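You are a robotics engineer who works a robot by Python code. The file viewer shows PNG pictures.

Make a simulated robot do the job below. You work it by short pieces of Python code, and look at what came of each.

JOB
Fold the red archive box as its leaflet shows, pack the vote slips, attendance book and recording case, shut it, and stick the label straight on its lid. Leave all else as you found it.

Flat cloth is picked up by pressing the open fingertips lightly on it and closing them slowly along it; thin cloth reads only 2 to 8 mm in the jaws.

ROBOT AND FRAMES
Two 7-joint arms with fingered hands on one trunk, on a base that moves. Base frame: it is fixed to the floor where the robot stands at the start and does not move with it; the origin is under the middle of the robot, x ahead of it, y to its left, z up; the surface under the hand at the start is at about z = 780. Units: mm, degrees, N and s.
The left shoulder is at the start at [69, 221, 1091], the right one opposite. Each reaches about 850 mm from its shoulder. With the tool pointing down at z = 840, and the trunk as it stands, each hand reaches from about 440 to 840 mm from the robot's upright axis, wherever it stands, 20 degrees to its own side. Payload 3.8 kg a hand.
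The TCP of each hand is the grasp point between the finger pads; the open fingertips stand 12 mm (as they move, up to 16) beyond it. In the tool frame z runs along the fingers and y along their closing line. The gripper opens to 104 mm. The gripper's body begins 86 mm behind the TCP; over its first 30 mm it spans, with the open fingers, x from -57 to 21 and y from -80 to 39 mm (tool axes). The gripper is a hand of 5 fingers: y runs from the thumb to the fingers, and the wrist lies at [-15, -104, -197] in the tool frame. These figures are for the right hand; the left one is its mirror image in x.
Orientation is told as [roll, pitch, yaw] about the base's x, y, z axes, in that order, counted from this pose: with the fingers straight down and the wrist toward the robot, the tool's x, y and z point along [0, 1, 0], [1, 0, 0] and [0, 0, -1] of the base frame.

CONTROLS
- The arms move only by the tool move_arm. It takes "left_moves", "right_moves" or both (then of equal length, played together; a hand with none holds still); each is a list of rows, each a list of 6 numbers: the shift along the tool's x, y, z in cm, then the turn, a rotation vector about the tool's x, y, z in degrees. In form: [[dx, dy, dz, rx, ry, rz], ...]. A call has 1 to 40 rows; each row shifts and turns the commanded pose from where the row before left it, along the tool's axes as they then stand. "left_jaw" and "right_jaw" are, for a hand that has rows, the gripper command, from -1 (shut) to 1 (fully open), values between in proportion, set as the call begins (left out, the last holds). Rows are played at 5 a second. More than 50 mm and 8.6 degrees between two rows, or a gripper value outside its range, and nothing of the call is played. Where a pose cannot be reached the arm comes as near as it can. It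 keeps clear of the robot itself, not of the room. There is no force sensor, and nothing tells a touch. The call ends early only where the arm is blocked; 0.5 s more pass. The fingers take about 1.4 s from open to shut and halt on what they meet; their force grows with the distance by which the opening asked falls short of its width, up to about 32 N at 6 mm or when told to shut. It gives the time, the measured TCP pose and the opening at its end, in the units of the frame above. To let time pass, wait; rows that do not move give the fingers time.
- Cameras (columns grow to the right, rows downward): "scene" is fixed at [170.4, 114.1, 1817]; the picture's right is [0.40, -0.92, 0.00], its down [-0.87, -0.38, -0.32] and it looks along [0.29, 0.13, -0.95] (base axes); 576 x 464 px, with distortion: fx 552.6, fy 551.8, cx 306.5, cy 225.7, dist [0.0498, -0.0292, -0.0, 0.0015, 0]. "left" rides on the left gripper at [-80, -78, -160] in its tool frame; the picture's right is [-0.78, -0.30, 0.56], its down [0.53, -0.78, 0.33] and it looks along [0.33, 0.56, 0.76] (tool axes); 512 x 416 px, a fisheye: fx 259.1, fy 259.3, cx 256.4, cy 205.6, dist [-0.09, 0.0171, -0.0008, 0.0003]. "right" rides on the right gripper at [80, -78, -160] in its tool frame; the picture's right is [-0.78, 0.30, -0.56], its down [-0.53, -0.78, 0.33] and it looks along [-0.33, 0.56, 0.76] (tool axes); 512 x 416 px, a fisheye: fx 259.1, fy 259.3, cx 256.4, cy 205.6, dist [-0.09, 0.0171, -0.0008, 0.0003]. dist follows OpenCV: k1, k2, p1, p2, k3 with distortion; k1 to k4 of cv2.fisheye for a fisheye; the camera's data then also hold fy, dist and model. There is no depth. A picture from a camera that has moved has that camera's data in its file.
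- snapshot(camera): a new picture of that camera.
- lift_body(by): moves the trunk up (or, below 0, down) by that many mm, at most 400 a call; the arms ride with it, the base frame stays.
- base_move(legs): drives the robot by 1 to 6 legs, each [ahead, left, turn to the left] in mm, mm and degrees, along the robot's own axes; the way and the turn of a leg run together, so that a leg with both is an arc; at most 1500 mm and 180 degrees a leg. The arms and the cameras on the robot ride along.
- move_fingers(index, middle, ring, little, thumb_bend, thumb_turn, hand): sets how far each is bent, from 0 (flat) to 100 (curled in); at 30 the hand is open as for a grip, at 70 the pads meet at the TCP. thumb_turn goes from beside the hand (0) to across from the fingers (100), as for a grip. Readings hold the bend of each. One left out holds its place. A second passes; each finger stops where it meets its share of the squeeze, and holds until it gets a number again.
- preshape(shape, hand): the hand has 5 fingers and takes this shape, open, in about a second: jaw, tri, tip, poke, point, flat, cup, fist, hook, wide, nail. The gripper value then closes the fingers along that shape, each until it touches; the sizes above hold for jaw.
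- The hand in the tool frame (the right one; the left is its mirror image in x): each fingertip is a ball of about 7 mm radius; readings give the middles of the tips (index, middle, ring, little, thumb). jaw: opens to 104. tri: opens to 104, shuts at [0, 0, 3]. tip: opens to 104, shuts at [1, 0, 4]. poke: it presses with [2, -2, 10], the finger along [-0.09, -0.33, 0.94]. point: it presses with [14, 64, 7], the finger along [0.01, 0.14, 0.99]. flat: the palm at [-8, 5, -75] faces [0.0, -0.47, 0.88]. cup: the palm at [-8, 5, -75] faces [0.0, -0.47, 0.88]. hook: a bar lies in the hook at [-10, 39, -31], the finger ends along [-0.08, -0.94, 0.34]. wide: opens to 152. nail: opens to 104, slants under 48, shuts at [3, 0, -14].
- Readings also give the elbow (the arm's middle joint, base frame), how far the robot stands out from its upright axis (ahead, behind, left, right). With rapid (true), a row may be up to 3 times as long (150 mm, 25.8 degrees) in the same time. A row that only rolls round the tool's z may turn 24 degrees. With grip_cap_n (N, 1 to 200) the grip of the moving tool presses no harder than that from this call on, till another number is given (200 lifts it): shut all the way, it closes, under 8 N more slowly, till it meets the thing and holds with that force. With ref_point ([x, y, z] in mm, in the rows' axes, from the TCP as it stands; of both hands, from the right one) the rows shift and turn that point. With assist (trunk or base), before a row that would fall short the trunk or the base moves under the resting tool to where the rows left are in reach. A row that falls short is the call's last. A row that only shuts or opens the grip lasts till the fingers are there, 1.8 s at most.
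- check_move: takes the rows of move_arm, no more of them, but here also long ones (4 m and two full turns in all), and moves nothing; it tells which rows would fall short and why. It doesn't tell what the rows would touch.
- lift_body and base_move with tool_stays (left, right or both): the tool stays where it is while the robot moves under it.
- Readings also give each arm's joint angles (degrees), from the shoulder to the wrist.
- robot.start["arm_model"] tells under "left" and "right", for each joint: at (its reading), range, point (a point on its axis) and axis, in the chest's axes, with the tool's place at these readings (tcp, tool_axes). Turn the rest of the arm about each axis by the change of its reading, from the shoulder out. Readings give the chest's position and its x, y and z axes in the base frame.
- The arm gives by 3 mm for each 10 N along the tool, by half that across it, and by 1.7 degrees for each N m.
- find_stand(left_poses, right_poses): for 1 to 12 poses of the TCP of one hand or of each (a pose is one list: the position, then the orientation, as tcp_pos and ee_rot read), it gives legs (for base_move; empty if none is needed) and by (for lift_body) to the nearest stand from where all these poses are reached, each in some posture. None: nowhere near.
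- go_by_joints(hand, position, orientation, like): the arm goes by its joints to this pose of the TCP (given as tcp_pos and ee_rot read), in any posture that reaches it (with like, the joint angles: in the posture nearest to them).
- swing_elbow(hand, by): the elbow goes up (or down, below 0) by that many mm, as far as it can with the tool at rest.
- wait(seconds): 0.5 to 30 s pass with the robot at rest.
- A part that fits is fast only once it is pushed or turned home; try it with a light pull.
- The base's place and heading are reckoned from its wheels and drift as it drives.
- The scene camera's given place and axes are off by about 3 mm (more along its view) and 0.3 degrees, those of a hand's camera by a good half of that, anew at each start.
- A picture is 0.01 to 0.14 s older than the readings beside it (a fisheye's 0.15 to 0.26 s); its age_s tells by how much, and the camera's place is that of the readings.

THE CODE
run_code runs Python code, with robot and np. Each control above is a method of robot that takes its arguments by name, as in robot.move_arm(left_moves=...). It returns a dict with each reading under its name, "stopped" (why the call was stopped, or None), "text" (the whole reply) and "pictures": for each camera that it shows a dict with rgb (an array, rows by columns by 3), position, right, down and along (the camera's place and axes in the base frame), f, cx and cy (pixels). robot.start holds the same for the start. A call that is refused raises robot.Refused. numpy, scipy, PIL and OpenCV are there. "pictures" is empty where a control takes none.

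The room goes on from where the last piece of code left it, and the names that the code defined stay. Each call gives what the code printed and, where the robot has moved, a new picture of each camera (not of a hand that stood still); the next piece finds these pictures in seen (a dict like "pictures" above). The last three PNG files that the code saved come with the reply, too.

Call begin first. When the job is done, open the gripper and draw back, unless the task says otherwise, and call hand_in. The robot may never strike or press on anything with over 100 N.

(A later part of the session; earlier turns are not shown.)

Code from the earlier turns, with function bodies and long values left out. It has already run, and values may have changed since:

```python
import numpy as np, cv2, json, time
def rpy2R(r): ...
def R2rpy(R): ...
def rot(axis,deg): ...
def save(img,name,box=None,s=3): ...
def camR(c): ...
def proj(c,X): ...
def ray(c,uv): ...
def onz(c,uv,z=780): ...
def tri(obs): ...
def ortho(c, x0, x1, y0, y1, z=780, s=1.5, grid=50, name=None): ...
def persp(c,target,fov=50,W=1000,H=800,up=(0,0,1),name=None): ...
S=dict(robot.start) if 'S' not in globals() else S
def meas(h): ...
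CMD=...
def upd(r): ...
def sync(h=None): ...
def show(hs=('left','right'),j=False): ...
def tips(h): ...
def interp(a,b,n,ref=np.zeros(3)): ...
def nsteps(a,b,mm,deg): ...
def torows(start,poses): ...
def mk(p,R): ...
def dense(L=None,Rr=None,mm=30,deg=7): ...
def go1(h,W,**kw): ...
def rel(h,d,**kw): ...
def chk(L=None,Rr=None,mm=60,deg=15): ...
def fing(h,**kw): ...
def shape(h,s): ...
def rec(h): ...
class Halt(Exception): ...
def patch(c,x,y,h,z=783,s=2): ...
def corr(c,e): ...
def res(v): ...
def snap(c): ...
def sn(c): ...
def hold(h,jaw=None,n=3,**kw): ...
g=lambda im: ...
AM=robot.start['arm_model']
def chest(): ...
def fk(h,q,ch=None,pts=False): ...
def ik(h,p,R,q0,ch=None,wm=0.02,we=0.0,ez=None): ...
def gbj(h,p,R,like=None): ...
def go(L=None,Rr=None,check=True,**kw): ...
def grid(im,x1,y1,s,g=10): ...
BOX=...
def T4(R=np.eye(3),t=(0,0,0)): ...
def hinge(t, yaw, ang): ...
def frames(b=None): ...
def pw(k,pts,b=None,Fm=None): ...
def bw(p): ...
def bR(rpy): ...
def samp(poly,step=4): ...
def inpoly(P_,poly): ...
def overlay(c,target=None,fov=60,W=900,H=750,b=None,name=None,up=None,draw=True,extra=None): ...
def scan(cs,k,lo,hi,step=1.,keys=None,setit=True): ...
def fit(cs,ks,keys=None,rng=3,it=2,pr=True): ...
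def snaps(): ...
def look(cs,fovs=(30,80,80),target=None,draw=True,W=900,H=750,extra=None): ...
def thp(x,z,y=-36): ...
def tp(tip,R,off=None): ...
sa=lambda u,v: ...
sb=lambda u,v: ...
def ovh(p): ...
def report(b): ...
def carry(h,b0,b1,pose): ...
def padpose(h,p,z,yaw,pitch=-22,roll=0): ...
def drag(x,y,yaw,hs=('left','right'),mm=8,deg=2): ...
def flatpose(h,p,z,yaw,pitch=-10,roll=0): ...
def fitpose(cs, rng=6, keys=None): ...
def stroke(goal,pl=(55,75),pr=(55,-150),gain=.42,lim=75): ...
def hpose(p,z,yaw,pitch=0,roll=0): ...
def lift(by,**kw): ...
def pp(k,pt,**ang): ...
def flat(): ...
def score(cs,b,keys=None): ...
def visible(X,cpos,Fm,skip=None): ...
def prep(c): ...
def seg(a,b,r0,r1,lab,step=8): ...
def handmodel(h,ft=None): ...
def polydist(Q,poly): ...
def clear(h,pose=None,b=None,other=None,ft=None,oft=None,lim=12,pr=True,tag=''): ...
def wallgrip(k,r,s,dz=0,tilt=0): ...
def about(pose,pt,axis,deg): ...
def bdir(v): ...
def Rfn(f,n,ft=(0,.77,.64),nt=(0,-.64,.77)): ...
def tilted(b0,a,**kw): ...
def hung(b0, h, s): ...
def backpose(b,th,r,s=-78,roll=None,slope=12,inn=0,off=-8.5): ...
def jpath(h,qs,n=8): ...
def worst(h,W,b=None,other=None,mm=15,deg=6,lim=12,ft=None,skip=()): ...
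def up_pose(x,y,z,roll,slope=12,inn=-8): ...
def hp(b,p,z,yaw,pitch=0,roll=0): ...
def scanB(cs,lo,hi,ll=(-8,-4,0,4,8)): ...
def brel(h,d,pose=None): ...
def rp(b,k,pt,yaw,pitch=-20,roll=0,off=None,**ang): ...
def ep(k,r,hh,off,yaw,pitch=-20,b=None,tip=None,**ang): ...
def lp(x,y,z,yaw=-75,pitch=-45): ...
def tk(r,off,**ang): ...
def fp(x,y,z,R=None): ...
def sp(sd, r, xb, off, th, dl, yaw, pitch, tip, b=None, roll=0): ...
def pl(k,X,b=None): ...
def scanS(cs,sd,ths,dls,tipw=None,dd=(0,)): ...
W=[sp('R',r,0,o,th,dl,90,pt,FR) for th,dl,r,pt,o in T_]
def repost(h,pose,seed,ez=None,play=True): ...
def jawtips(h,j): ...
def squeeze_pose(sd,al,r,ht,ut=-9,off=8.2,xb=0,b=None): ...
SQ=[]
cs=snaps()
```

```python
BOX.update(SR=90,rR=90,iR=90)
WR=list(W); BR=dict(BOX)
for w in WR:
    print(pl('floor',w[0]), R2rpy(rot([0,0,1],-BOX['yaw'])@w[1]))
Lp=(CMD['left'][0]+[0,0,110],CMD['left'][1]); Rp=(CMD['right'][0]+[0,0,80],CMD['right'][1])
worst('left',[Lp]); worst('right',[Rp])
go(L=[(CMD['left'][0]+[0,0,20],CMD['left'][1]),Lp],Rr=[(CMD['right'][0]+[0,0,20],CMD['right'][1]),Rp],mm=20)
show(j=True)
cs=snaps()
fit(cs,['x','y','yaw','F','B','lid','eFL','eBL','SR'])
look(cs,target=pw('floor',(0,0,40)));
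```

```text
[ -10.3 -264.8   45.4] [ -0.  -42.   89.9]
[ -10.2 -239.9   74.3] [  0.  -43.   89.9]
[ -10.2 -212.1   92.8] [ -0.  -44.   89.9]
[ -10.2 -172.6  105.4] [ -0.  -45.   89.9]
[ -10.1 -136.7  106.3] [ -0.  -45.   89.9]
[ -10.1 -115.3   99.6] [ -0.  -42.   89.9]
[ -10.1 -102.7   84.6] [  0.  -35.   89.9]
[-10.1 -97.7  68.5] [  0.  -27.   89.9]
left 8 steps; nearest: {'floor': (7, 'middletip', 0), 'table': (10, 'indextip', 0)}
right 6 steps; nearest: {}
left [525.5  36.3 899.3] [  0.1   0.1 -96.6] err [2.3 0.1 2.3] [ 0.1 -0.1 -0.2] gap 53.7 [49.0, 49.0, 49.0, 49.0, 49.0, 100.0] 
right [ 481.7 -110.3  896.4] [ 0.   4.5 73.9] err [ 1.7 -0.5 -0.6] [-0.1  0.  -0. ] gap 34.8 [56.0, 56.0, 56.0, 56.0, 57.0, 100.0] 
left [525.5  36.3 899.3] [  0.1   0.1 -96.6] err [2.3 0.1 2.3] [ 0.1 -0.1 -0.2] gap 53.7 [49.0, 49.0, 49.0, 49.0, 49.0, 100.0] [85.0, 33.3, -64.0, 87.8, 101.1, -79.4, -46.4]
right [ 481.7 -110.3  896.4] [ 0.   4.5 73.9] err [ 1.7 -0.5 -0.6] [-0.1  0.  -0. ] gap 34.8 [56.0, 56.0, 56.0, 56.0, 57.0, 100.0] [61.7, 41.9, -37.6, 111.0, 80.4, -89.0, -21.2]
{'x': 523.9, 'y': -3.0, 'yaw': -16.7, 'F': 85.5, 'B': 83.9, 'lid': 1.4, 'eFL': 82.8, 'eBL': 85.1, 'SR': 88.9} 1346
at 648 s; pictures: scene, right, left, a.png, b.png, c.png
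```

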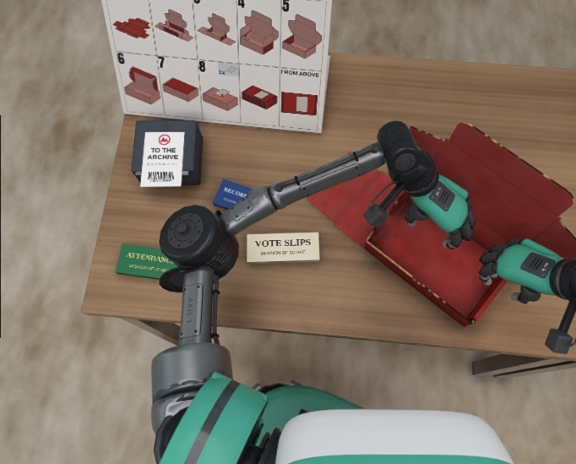

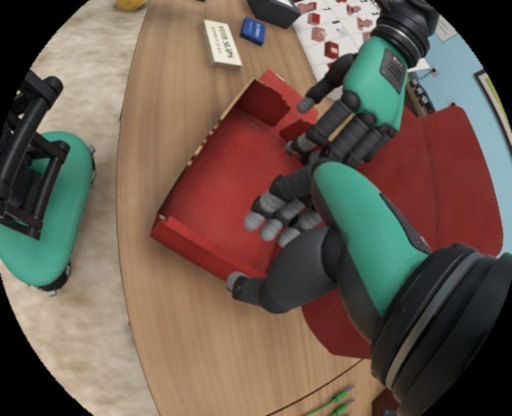

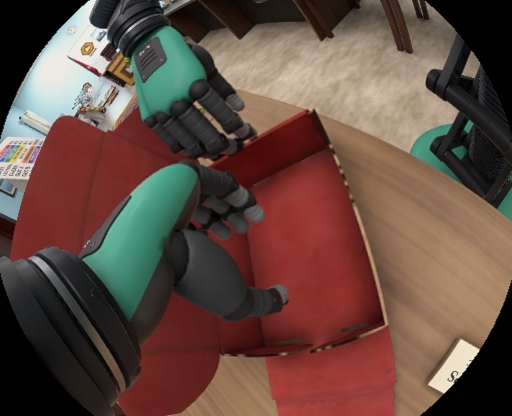

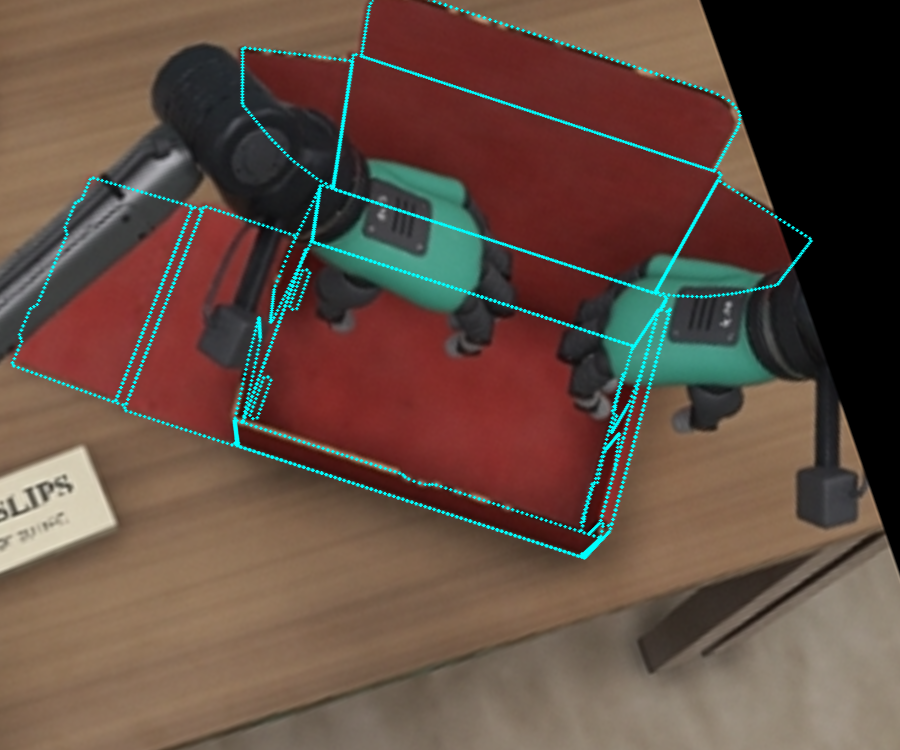

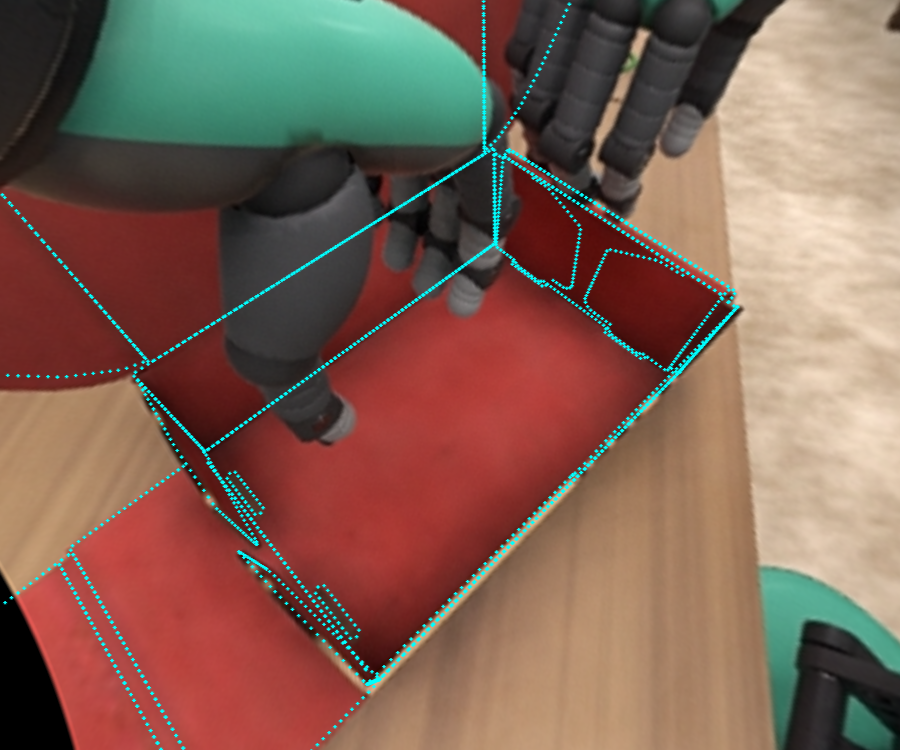

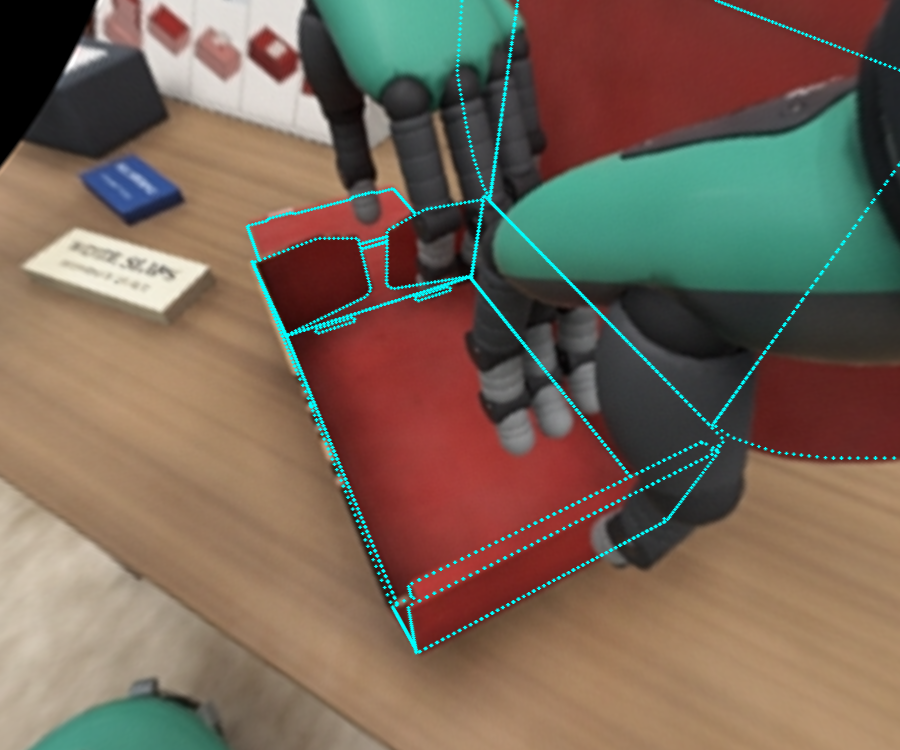

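```python
def toloc(pose,b):
    M=frames(b)['floor']; return (M[:3,:3].T@(pose[0]-M[:3,3]), M[:3,:3].T@pose[1])
def fromloc(pose,b):
    M=frames(b)['floor']; return (M[:3,:3]@pose[0]+M[:3,3], M[:3,:3]@pose[1])
def mirror(pose): return (pose[0]*[1,-1,1], np.diag([1.,-1,1])@pose[1]@np.diag([-1.,1,1]))
WRl=[toloc(w,BR) for w in WR]
print([np.round(w[0]) for w in WRl][:2])
print(AM['left']['range'])
for (x,y,yaw) in [(545,-130,12),(545,-110,20),(560,-90,10),(560,-130,25)]:
    b={**BOX,'x':x,'y':y,'yaw':yaw}; q=np.array([21,43,-9,111,111,-59,-61.]); print((x,y,yaw),'flap',pw('iL',[(73,-73),(73,73)],b)[:,:2].round())
    for w in [WRl[i] for i in (0,2,5,7)]+[toloc(SQ[-1][0],BR)]:
        P_=fromloc(mirror(w),b); q,e,m=ik('left',*P_,q); print('   ',P_[0].round(),q.round(),round(e,1),round(m),fk('left',q,pts=True)[3].round())
    P_=hp(b,(-12,-30),787,70); q,e,m=ik('right',*P_,S['right_joint angles']); print('  R',P_[0].round(),q.round(),round(e,1),round(m))
```

```text
[array([ -10., -265.,   45.]), array([ -10., -240.,   74.])]
[[-66.0, 170.0], [-23.0, 147.0], [-147.0, 147.0], [2.0, 144.0], [-164.0, 164.0], [-115.0, 115.0], [-172.0, 172.0]]
(545, -130, 12) flap [[560. 151.]
 [417. 120.]]
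    [480. 127. 826.] [ 19.  34.  -5. 102. 108. -71. -70.] 0.0 42 [130. 381. 845.]
    [491.  75. 873.] [ 26.  31. -10. 107. 104. -66. -61.] 0.0 37 [158. 367. 844.]
    [511. -19. 880.] [ 38.  27. -26. 104.  95. -56. -53.] 0.0 40 [209. 340. 853.]
    [515. -36. 849.] [ 51.  31. -43. 101.  86. -55. -39.] 0.0 43 [251. 354. 893.]
    [511. -22. 811.] [ 85.  27. -78.  92.  82. -68. -17.] 0.0 47 [ 334.  327. 1007.]
  R [ 539. -162.  787.] [ 64.  48. -53.  90.  94. -72. -52.] 0.0 43
(545, -110, 20) flap [[521. 170.]
 [384. 120.]]
    [445. 135. 826.] [  5.  32.   4. 116. 103. -65. -66.] 0.0 28 [ 67. 379. 837.]
    [463.  86. 873.] [ 13.  32.  -3. 119.  99. -59. -56.] 0.0 25 [105. 375. 836.]
    [496.  -5. 880.] [ 30.  31. -24. 114.  87. -48. -44.] 0.0 30 [175. 362. 848.]
    [502. -22. 849.] [ 46.  36. -42. 111.  77. -49. -27.] 0.0 33 [228. 378. 891.]
    [496.  -8. 811.] [ 84.  32. -78.  99.  77. -67.  -5.] 0.0 45 [ 324.  350. 1006.]
  R [ 544. -142.  787.] [ 70.  44. -59.  85.  98. -74. -60.] 0.0 41
(560, -90, 10) flap [[585. 190.]
 [441. 165.]]
    [504. 169. 826.] [ 26.  36.  -5.  92. 113. -77. -75.] 0.0 38 [156. 391. 860.]
    [513. 117. 873.] [ 30.  33.  -8.  97. 110. -73. -67.] 0.0 42 [176. 375. 857.]
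    [530.  22. 880.] [ 39.  27. -22.  97. 101. -64. -59.] 0.0 47 [215. 344. 859.]
    [533.   5. 849.] [ 50.  31. -37.  96.  92. -61. -48.] 0.0 48 [248. 358. 893.]
    [530.  19. 811.] [ 83.  31. -75.  90.  85. -70. -26.] 0.0 45 [ 325.  346. 1005.]
  R [ 553. -122.  787.] [ 68.  43. -58.  88.  92. -69. -47.] 0.0 46
(560, -130, 25) flap [[511. 147.]
 [379.  85.]]
    [439. 106. 826.] [  1.  36.  -1. 122. 100. -52. -62.] 0.0 22 [ 52. 393. 847.]
    [461.  58. 873.] [ 12.  33.  -8. 124.  90. -50. -49.] 0.0 20 [ 97. 376. 836.]
    [502. -30. 880.] [ 33.  33. -32. 116.  77. -39. -33.] 0.0 28 [186. 367. 856.]
    [510. -46. 849.] [ 49.  34. -47. 111.  66. -46. -15.] 0.0 33 [239. 368. 892.]
    [502. -32. 811.] [ 85.  27. -79.  97.  74. -67.   3.] 0.0 47 [ 334.  329. 1007.]
  R [ 562. -162.  787.] [ 72.  41. -60.  76. 101. -79. -69.] 0.0 36
at 648 s; pictures: none, as the robot has not moved
```

```python
BT={**BOX,'x':555.,'y':-120.,'yaw':10.}
def fpose(b,r,y,pitch=None):
    p=pw('F',(r,-y),b); M=frames(b)['floor'][:3,:3]
    return (p,M@rpy2R([0,-(90-b['F']) if pitch is None else pitch,0]))
Lst=mk((480,215,905),[0,-20,-80])
worst('left',[Lst]); chk(L=[Lst])
G0=fpose(BOX,46,-15); G0u=(G0[0]+[0,0,65],G0[1]); print(G0[0])
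G1=fpose(BT,46,-15); print(G1[0])
worst('right',[G0u,G0],other=Lst); chk(Rr=[G0u,G0,G1])
```

```text
left 13 steps; nearest: {}
4 every row is in reach
left fingertips at the last pose, as now bent (base frame): [[481.0, 181.0, 913.0], [497.0, 184.0, 913.0], [513.0, 187.0, 917.0], [527.0, 192.0, 929.0], [475.0, 246.0, 890.0]]
[443.8   5.4 826.6]
[ 479.7 -148.5  826.6]
right 21 steps; nearest: {}
12 every row is in reach
right fingertips at the last pose, as now bent (base frame): [[504.0, -138.0, 825.0], [507.0, -155.0, 825.0], [511.0, -170.0, 829.0], [514.0, -186.0, 841.0], [455.0, -153.0, 822.0]]
at 648 s; pictures: scene
```

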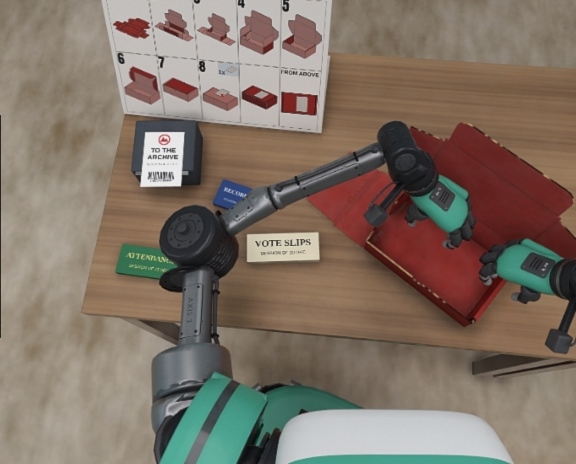

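```python
go(L=[Lst]); go(Rr=[G0u]); go(Rr=[G0],mm=15); show(j=True)
hold('right',-1.0,n=1,grip_cap_n=25); hold('right',n=3); show(['right']); print(pl('F',tips('right')))
cs=snaps(); look(cs,target=pw('floor',(0,0,40)));
```

```text
left [481.1 213.8 903.9] [  0.3 -20.2 -80.3] err [ 1.1 -1.2 -1.1] [-0.1 -0.3 -0.2] gap 53.7 [49.0, 49.0, 49.0, 49.0, 49.0, 100.0] 
right [445.2   4.6 890.4] [  0.1  -4.7 -16.8] err [ 1.4 -0.8 -1.2] [ 0.  -0.2 -0.1] gap 34.8 [56.0, 56.0, 56.0, 56.0, 57.0, 100.0] 
right [445.7   5.4 826.4] [  0.1  -4.7 -16.7] err [ 1.9  0.  -0.2] [ 0.  -0.2 -0. ] gap 34.8 [56.0, 56.0, 56.0, 56.0, 57.0, 100.0] 
left [481.1 214.5 902.7] [  0.2 -20.1 -80.4] err [ 1.1 -0.5 -2.3] [-0.1 -0.2 -0.3] gap 53.7 [49.0, 49.0, 49.0, 49.0, 49.0, 100.0] [58.4, 73.2, -46.2, 103.8, 129.0, -63.6, -65.3]
right [445.7   5.4 826.4] [  0.1  -4.7 -16.7] err [ 1.9  0.  -0.2] [ 0.  -0.2 -0. ] gap 34.8 [56.0, 56.0, 56.0, 56.0, 57.0, 100.0] [90.4, 22.0, -94.0, 119.7, 38.0, -104.8, 110.5]
right [444.8   6.3 827.1] [  0.1  -4.7 -16.5] err [1.  0.9 0.5] [ 0.  -0.2  0.2] gap 0.0 [70.0, 71.0, 71.0, 72.0, 70.0, 100.0] 
[[41.8  6.8  5.7]
 [43.9 25.2  4.5]
 [45.9 41.9  4.4]
 [59.1 55.7  2.8]
 [44.  12.3 -7.6]]
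at 658 s; pictures: scene, right, left, a.png, b.png, c.png
```

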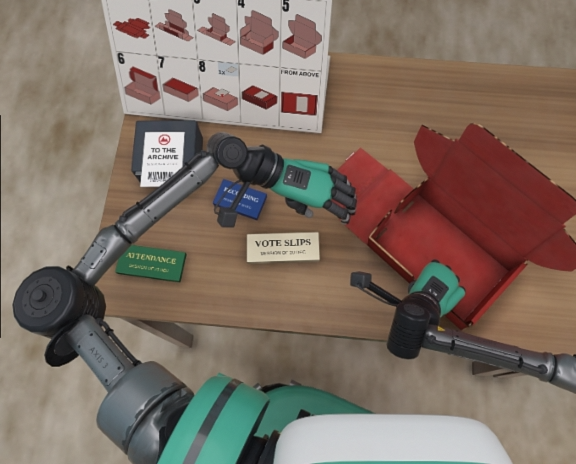

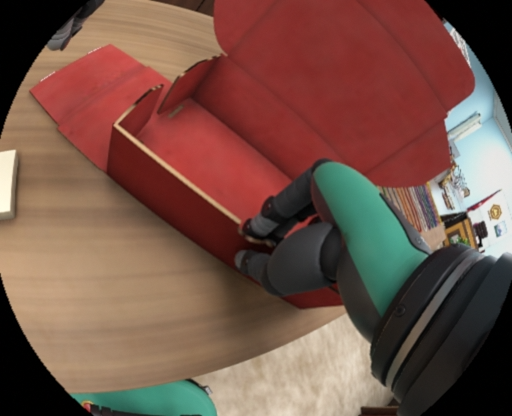

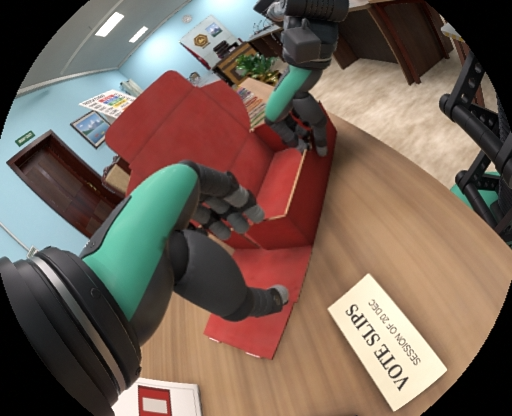

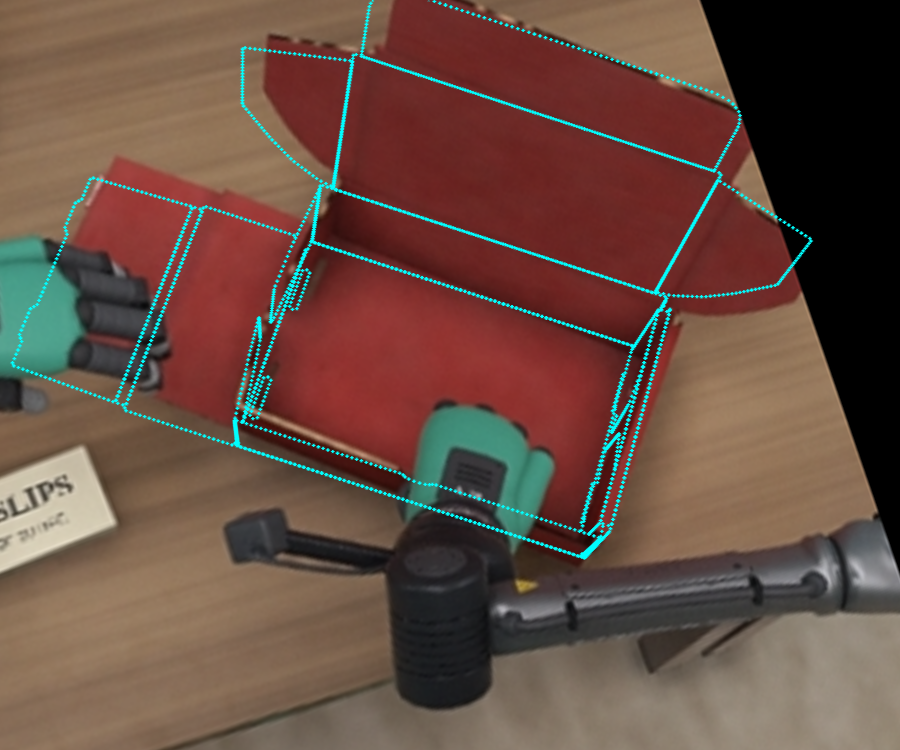

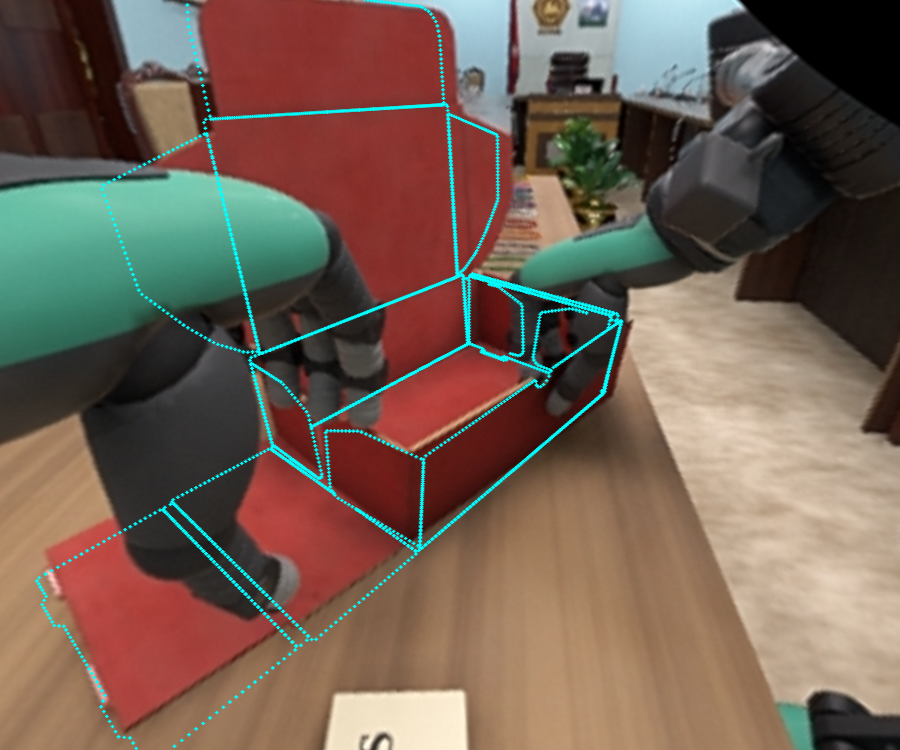

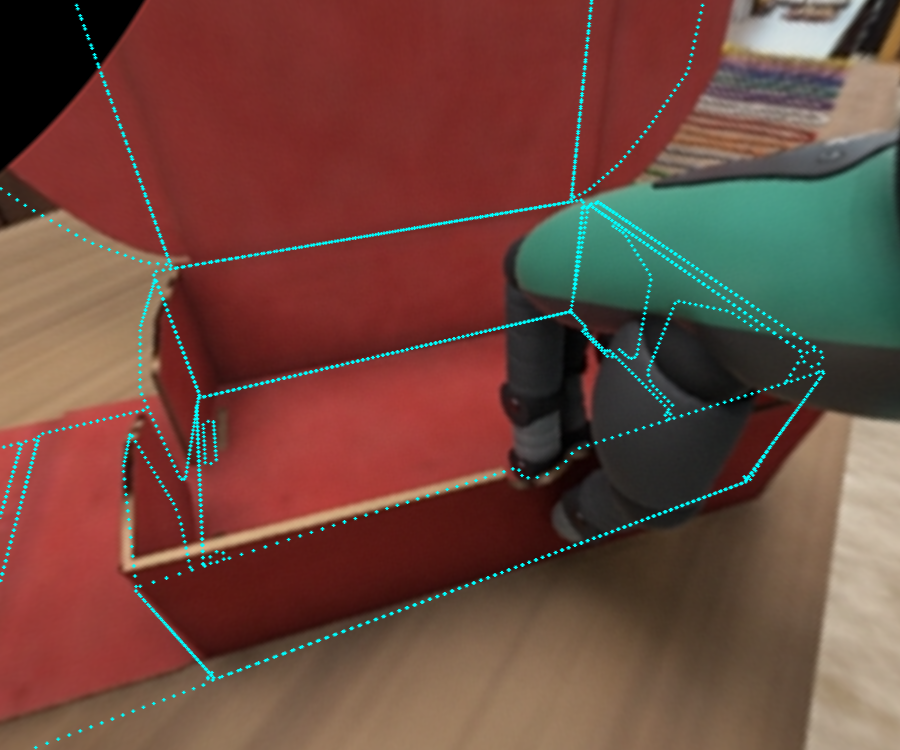

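```python
fitpose(cs); fit(cs,['x','y','yaw','F','B','lid','eFL','eBL'])
BT={**BOX,'x':555.,'y':-120.,'yaw':10.}
Gl=toloc(CMD['right'],BOX); print(Gl[0])
mid={**BOX,'x':540.,'y':-100.,'yaw':-8.}
print([pw('iL',[(73,-73),(73,73)],b)[:,:2].round() for b in (BOX,mid,BT)])
up=np.array([0,0,1.0])
Wm=[fromloc(Gl,b) for b in (mid,BT)]
go(Rr=[(w[0]+up,w[1]) for w in Wm],mm=10,deg=2.5); show(j=True)
BOX.update(x=555.,y=-120.,yaw=10.)
cs=snaps(); fitpose(cs); fit(cs,['x','y','yaw','F','B','lid','eFL','eBL']); look(cs,target=pw('floor',(0,60,40)));
```

```text
{'x': 522.1, 'y': -6.1, 'yaw': -20.9} 1346
{'x': 522.1, 'y': -5.8, 'yaw': -21.0, 'F': 85.2, 'B': 82.9, 'lid': 1.7, 'eFL': 84.8, 'eBL': 86.0} 1362
[-77.1 -17.7  45.9]
[array([[688., 222.],
       [551., 274.]]), array([[650., 159.],
       [505., 179.]]), array([[580., 160.],
       [436., 135.]])]
right [ 483.  -150.5  828.2] [ 0.  -4.8 14. ] err [0.9 0.3 0.6] [ 0.1 -0.3 -0.3] gap 0.0 [68.0, 71.0, 72.0, 72.0, 70.0, 100.0] 
left [481.3 214.4 902.9] [  0.2 -20.1 -80.4] err [ 1.3 -0.6 -2.1] [-0.1 -0.2 -0.3] gap 53.7 [49.0, 49.0, 49.0, 49.0, 49.0, 100.0] [58.5, 73.2, -46.1, 103.8, 129.0, -63.7, -65.3]
right [ 483.  -150.5  828.2] [ 0.  -4.8 14. ] err [0.9 0.3 0.6] [ 0.1 -0.3 -0.3] gap 0.0 [68.0, 71.0, 72.0, 72.0, 70.0, 100.0] [97.6, 66.6, -100.2, 131.7, 40.9, -58.2, 66.3]
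{'x': 559.0, 'y': -128.8, 'yaw': 3.5} 1109
{'x': 559.2, 'y': -128.7, 'yaw': 3.4, 'F': 84.7, 'B': 86.6, 'lid': -3.8, 'eFL': 86.8, 'eBL': 86.1} 1157
at 662 s; pictures: scene, right, a.png, b.png, c.png
```

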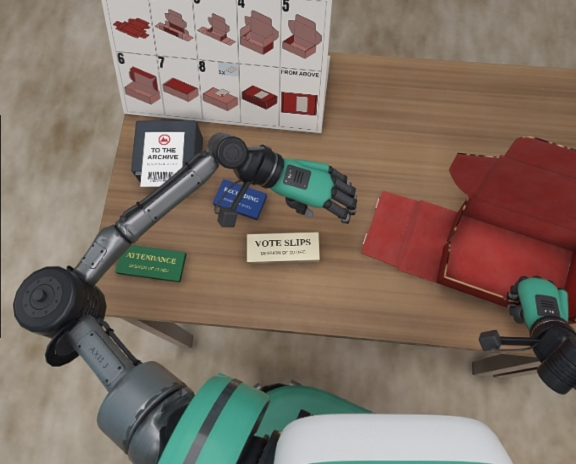

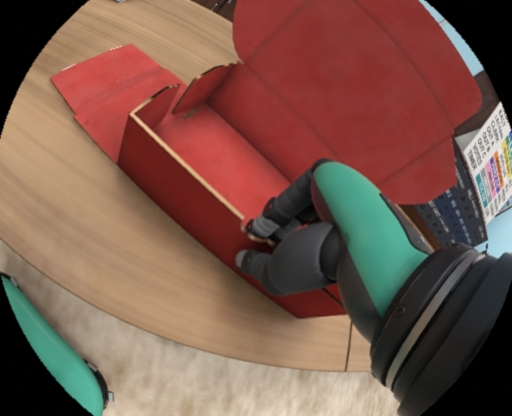

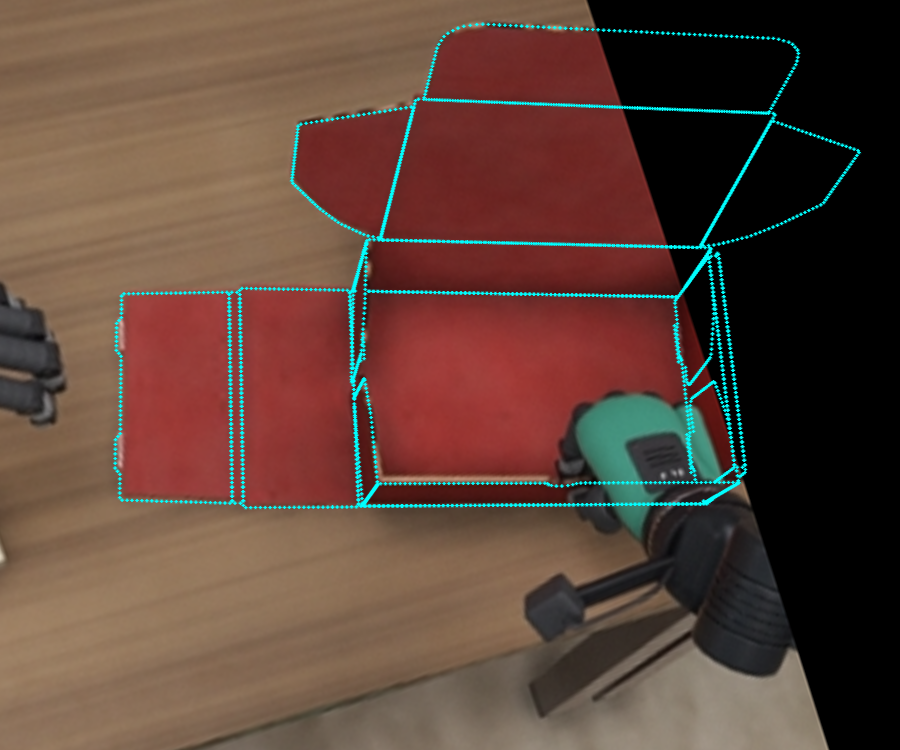

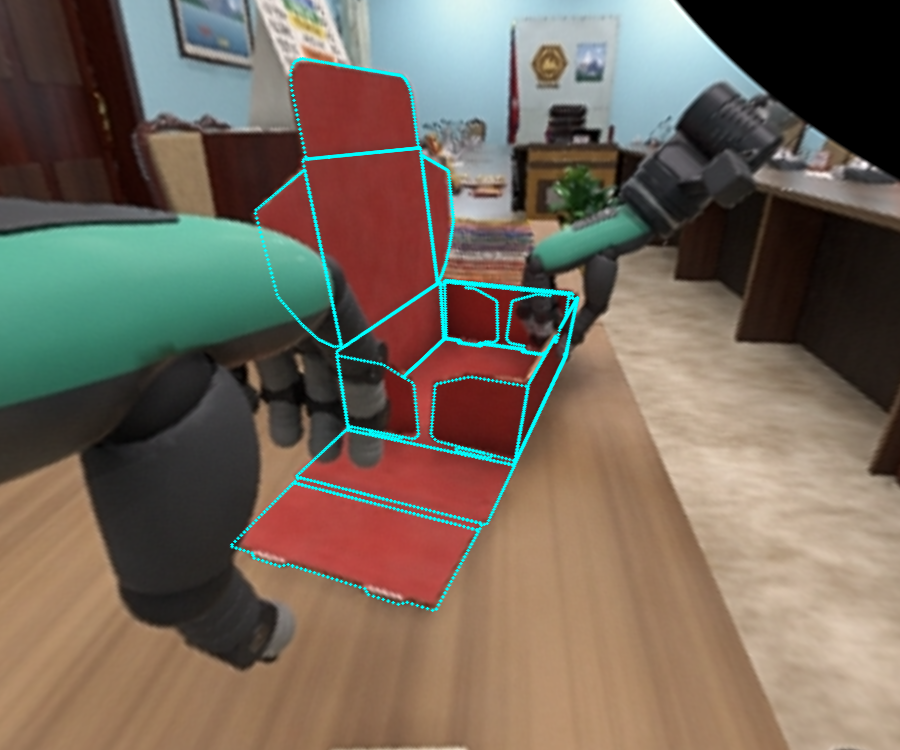

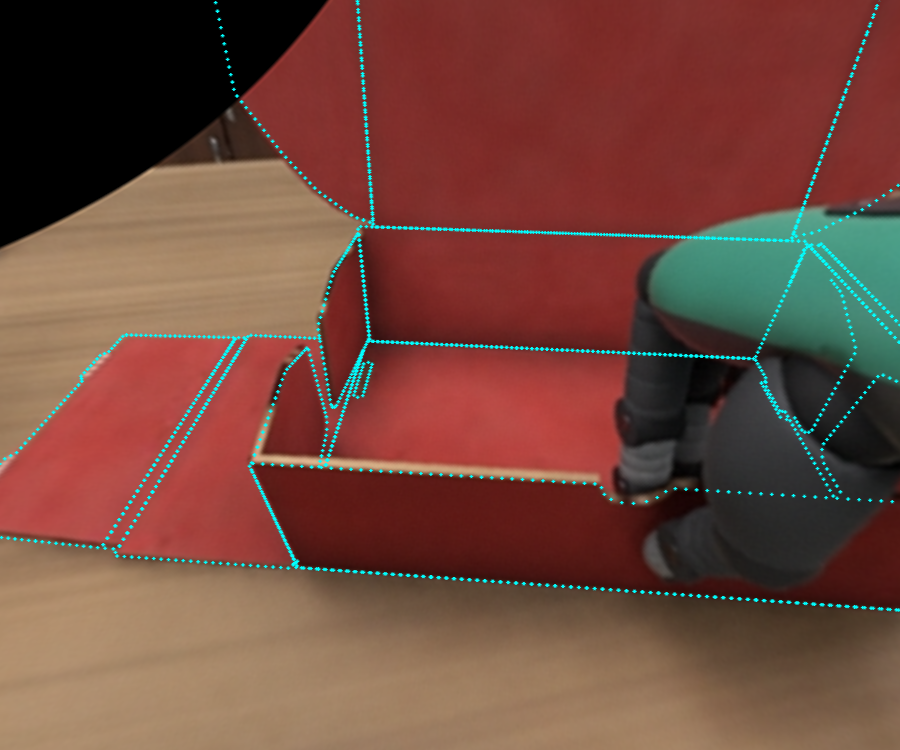

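```python
B2=dict(BOX); Gflat=CMD['right']
shape('left','nail'); hold('left',-0.25); fing('left',index=0); print(np.array(S['left_fingertips']))
piv=pw('floor',(75.5,-117.5,-1.2)); M=frames(BOX)['floor'][:3,:3]
ax=M@np.array([4.,6.,0]); ang=np.linalg.norm(ax); ax/=ang
Gt=about(Gflat,piv,ax,ang); print(Gt[0]-Gflat[0])
go(Rr=[Gt],mm=5,deg=1.5)
bt={**BOX,'roll':4.,'pitch':6.}; c0=rot(ax,ang)@(np.array([BOX['x'],BOX['y'],BOX['z']])-piv)+piv
BOX.update(roll=4.,pitch=6.,x=c0[0],y=c0[1],z=c0[2])
cs=snaps(); fit(cs,['z','roll','pitch','x','y','yaw','SL'],rng=6); look(cs,target=pw('floor',(0,120,20)));
print(pw('iL',[(70,-70),(70,0),(70,70)]))
```

```text
[[ -9.   60.9  -7.3]
 [  9.1  -4.2 -47.4]
 [ 25.3  -6.8 -55.3]
 [ 36.1  -8.2 -62. ]
 [ -2.2 -26.9 -14.8]]
[ 6.5 -3.8 22.6]
right [ 489.2 -153.3  850.9] [ 4.9  0.7 13.9] err [0.6 1.3 0.7] [-0.2  0.  -0.2] gap 0.0 [69.0, 71.0, 72.0, 72.0, 70.0, 100.0] 
{'z': 792.3, 'roll': 1.1, 'pitch': 7.2, 'x': 558.7, 'y': -126.7, 'yaw': 6.2, 'SL': 0.5} 1214
[[599.4 147.7 790.2]
 [530.4 140.2 799. ]
 [461.4 132.7 807.8]]
at 668 s; pictures: scene, right, left, a.png, b.png, c.png
```

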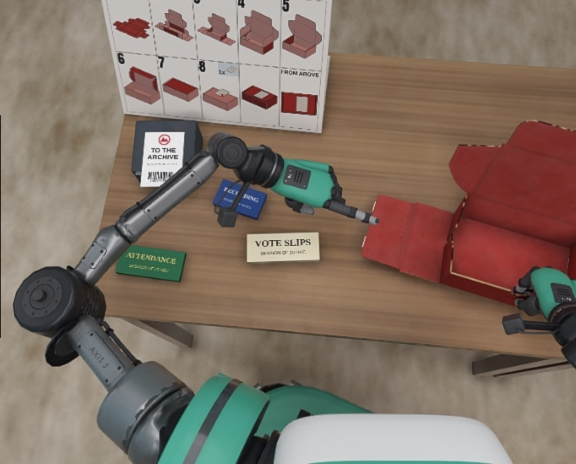

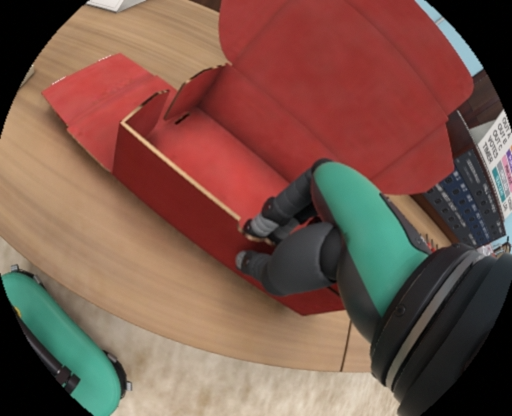

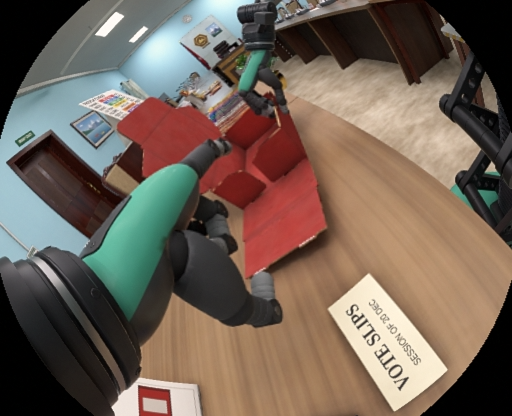

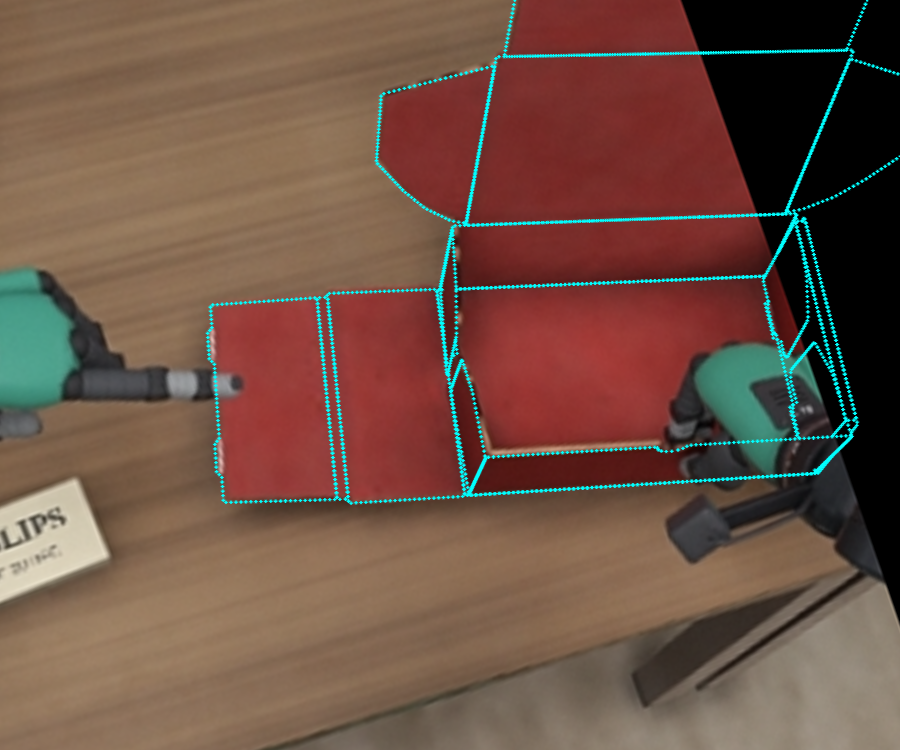

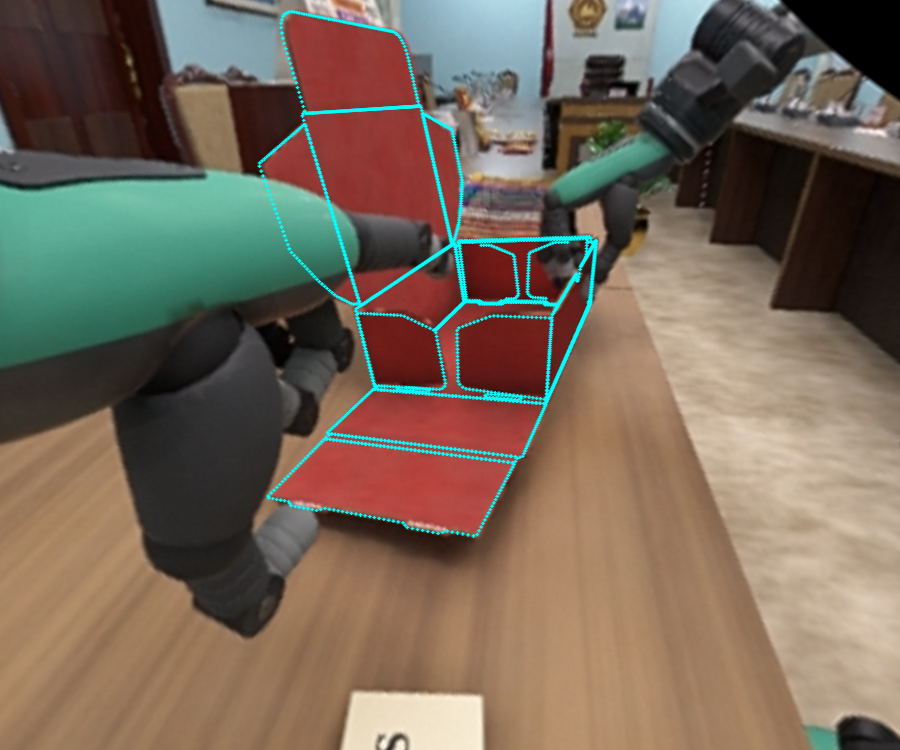

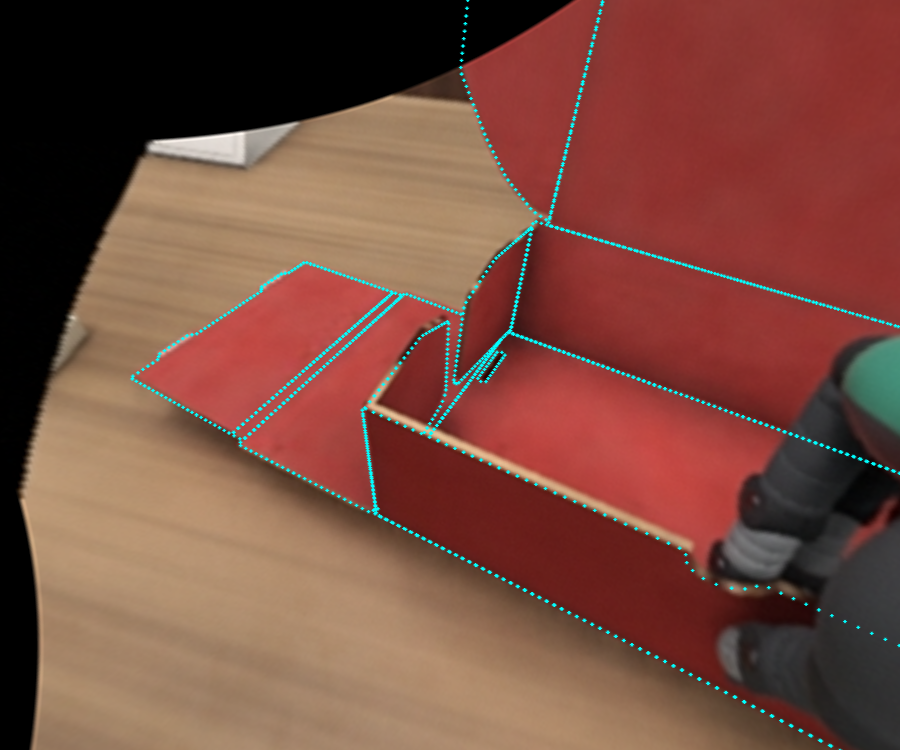

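```python
piv=pw('floor',(75.5,-117.5,-1.2)); M=frames(BOX)['floor'][:3,:3]; print(piv)
Gt2=about(Gt,piv,M[:,0],2.5)
go(Rr=[Gt2],mm=5,deg=1.5)
c0=rot(M[:,0],2.5)@(np.array([BOX['x'],BOX['y'],BOX['z']])-piv)+piv
BOX.update(roll=BOX['roll']+2.5,x=c0[0],y=c0[1],z=c0[2])
cs=snaps(); fit(cs,['z','roll','pitch','x','y','yaw','SL'],rng=6)
print(pw('iL',[(70,-70),(70,0),(70,70)]))
THL=np.array([-1.5,-27.3,-14.8])
RL=rpy2R([0,-25,BOX['yaw']-90]); e=pw('iL',(70,0)); d=rot([0,0,1],BOX['yaw'])@[0,1,0]
A0=(np.r_[(e+d*22)[:2],835]-RL@THL,RL); A1=(np.r_[(e+d*22)[:2],796]-RL@THL,RL); A2=(np.r_[(e-d*18)[:2],796]-RL@THL,RL)
for a in (A0,A1,A2): clear('left',a,lim=25)
repost('left',A0,[30,35,-15,100,108,-71,-70],ez=910,play=False)
print(S['left_joint angles'],S['left_elbow'] if 'left_elbow' in S else [k for k in S if 'elbow' in k])
```

```text
[ 645.4 -235.4  779.3]
right [ 489.6 -155.4  853.5] [ 7.4  0.2 14.1] err [ 0.2  1.5 -0.9] [-0.1 -0.1  0.2] gap 0.0 [69.0, 71.0, 72.0, 72.0, 70.0, 100.0] 
{'z': 797.3, 'roll': 3.2, 'pitch': 7.1, 'x': 557.8, 'y': -127.1, 'yaw': 6.3, 'SL': 0.4} 1185
[[599.3 147.2 804.5]
 [530.2 139.5 813.1]
 [461.2 131.8 821.7]]
 l iL:thumbtip 23
 l iL:middle 4,middletip 11,ring 12 | table:thumb 9,thumbtip 9
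 l eFL:indextip 18 | SL:middle 22 | iL:middle 6,thumb 6,thumbtip 7 | table:thumb 9,thumbtip 9
target [ 44.4  40.4 -26.5  89.8 103.7 -74.  -64.7] 0.0 41 elbow [217.  400.7 910.1]
left 7 steps; nearest: {'iL': (23, 'thumbtip', 6)}
span [492.  130.7 833.1] [532.7 201.5 895.6]
[58.5, 73.2, -46.1, 103.8, 129.0, -63.7, -65.3] [158.5, 493.1, 1032.4]
at 668 s; pictures: scene, right
```

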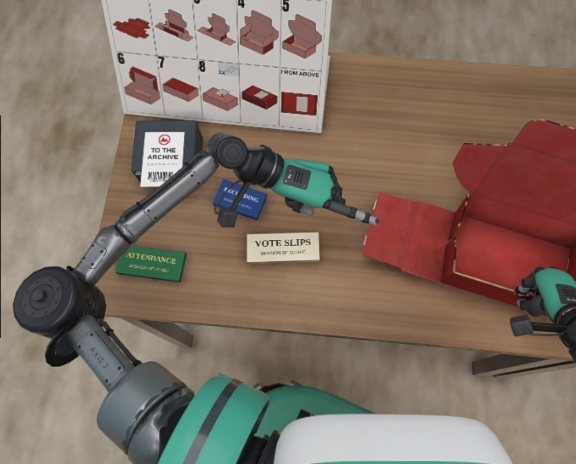

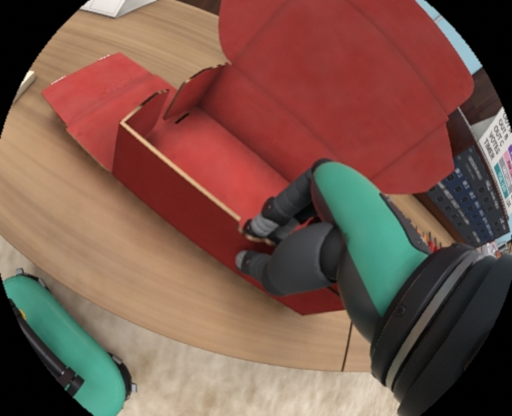

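```python
A0=(np.r_[(e+d*26)[:2],850]-RL@THL,RL); A1=(np.r_[(e+d*22)[:2],798]-RL@THL,RL); A2=(np.r_[(e-d*20)[:2],798]-RL@THL,RL)
repost('left',A0,[30,35,-15,100,108,-71,-70],ez=910)
go(L=[A0,A1],mm=12); go(L=[A2],mm=8); show(['left'],True); print(tips('left'))
cs=snaps(); look(cs,target=pw('floor',(0,200,0)),fovs=(25,60));
```

```text
target [ 44.5  40.  -24.1  90.7 102.9 -76.2 -62.8] 0.0 39 elbow [218.3 399.7 910.1]
left 7 steps; nearest: {'iL': (37, 'thumbtip', 6)}
span [491.5 134.7 848.1] [532.3 201.1 897.8]
left [533.5 135.9 847.8] [ -0.1 -24.9 -83.7] err [ 1.2  1.2 -0.3] [ 0.1  0.1 -0.1] gap 109.7 [0.0, 93.0, 95.0, 96.0, 44.0, 100.0] [44.8, 39.2, -23.8, 90.0, 102.4, -77.0, -63.0]
left [532.4 131.5 795.6] [ -0.1 -24.9 -83.7] err [-0.3  0.8 -0.5] [ 0.1  0.1 -0.1] gap 109.7 [0.0, 93.0, 95.0, 96.0, 44.0, 100.0] 
left [537.4  89.9 796.2] [ -0.1 -24.9 -83.7] err [0.1 0.9 0.1] [ 0.1  0.1 -0.1] gap 109.4 [0.0, 93.0, 95.0, 96.0, 44.0, 100.0] 
left [537.4  89.9 796.2] [ -0.1 -24.9 -83.7] err [0.1 0.9 0.1] [ 0.1  0.1 -0.1] gap 109.4 [0.0, 93.0, 95.0, 96.0, 44.0, 100.0] [43.2, 33.0, -28.0, 86.4, 97.1, -72.1, -66.0]
[[534.3  12.1 858.6]
 [543.9 114.5 837.4]
 [559.4 121.9 843.5]
 [569.7 127.2 848.9]
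 [533.6 120.9 798.8]]
at 673 s; pictures: scene, left, a.png, b.png, c.png
```

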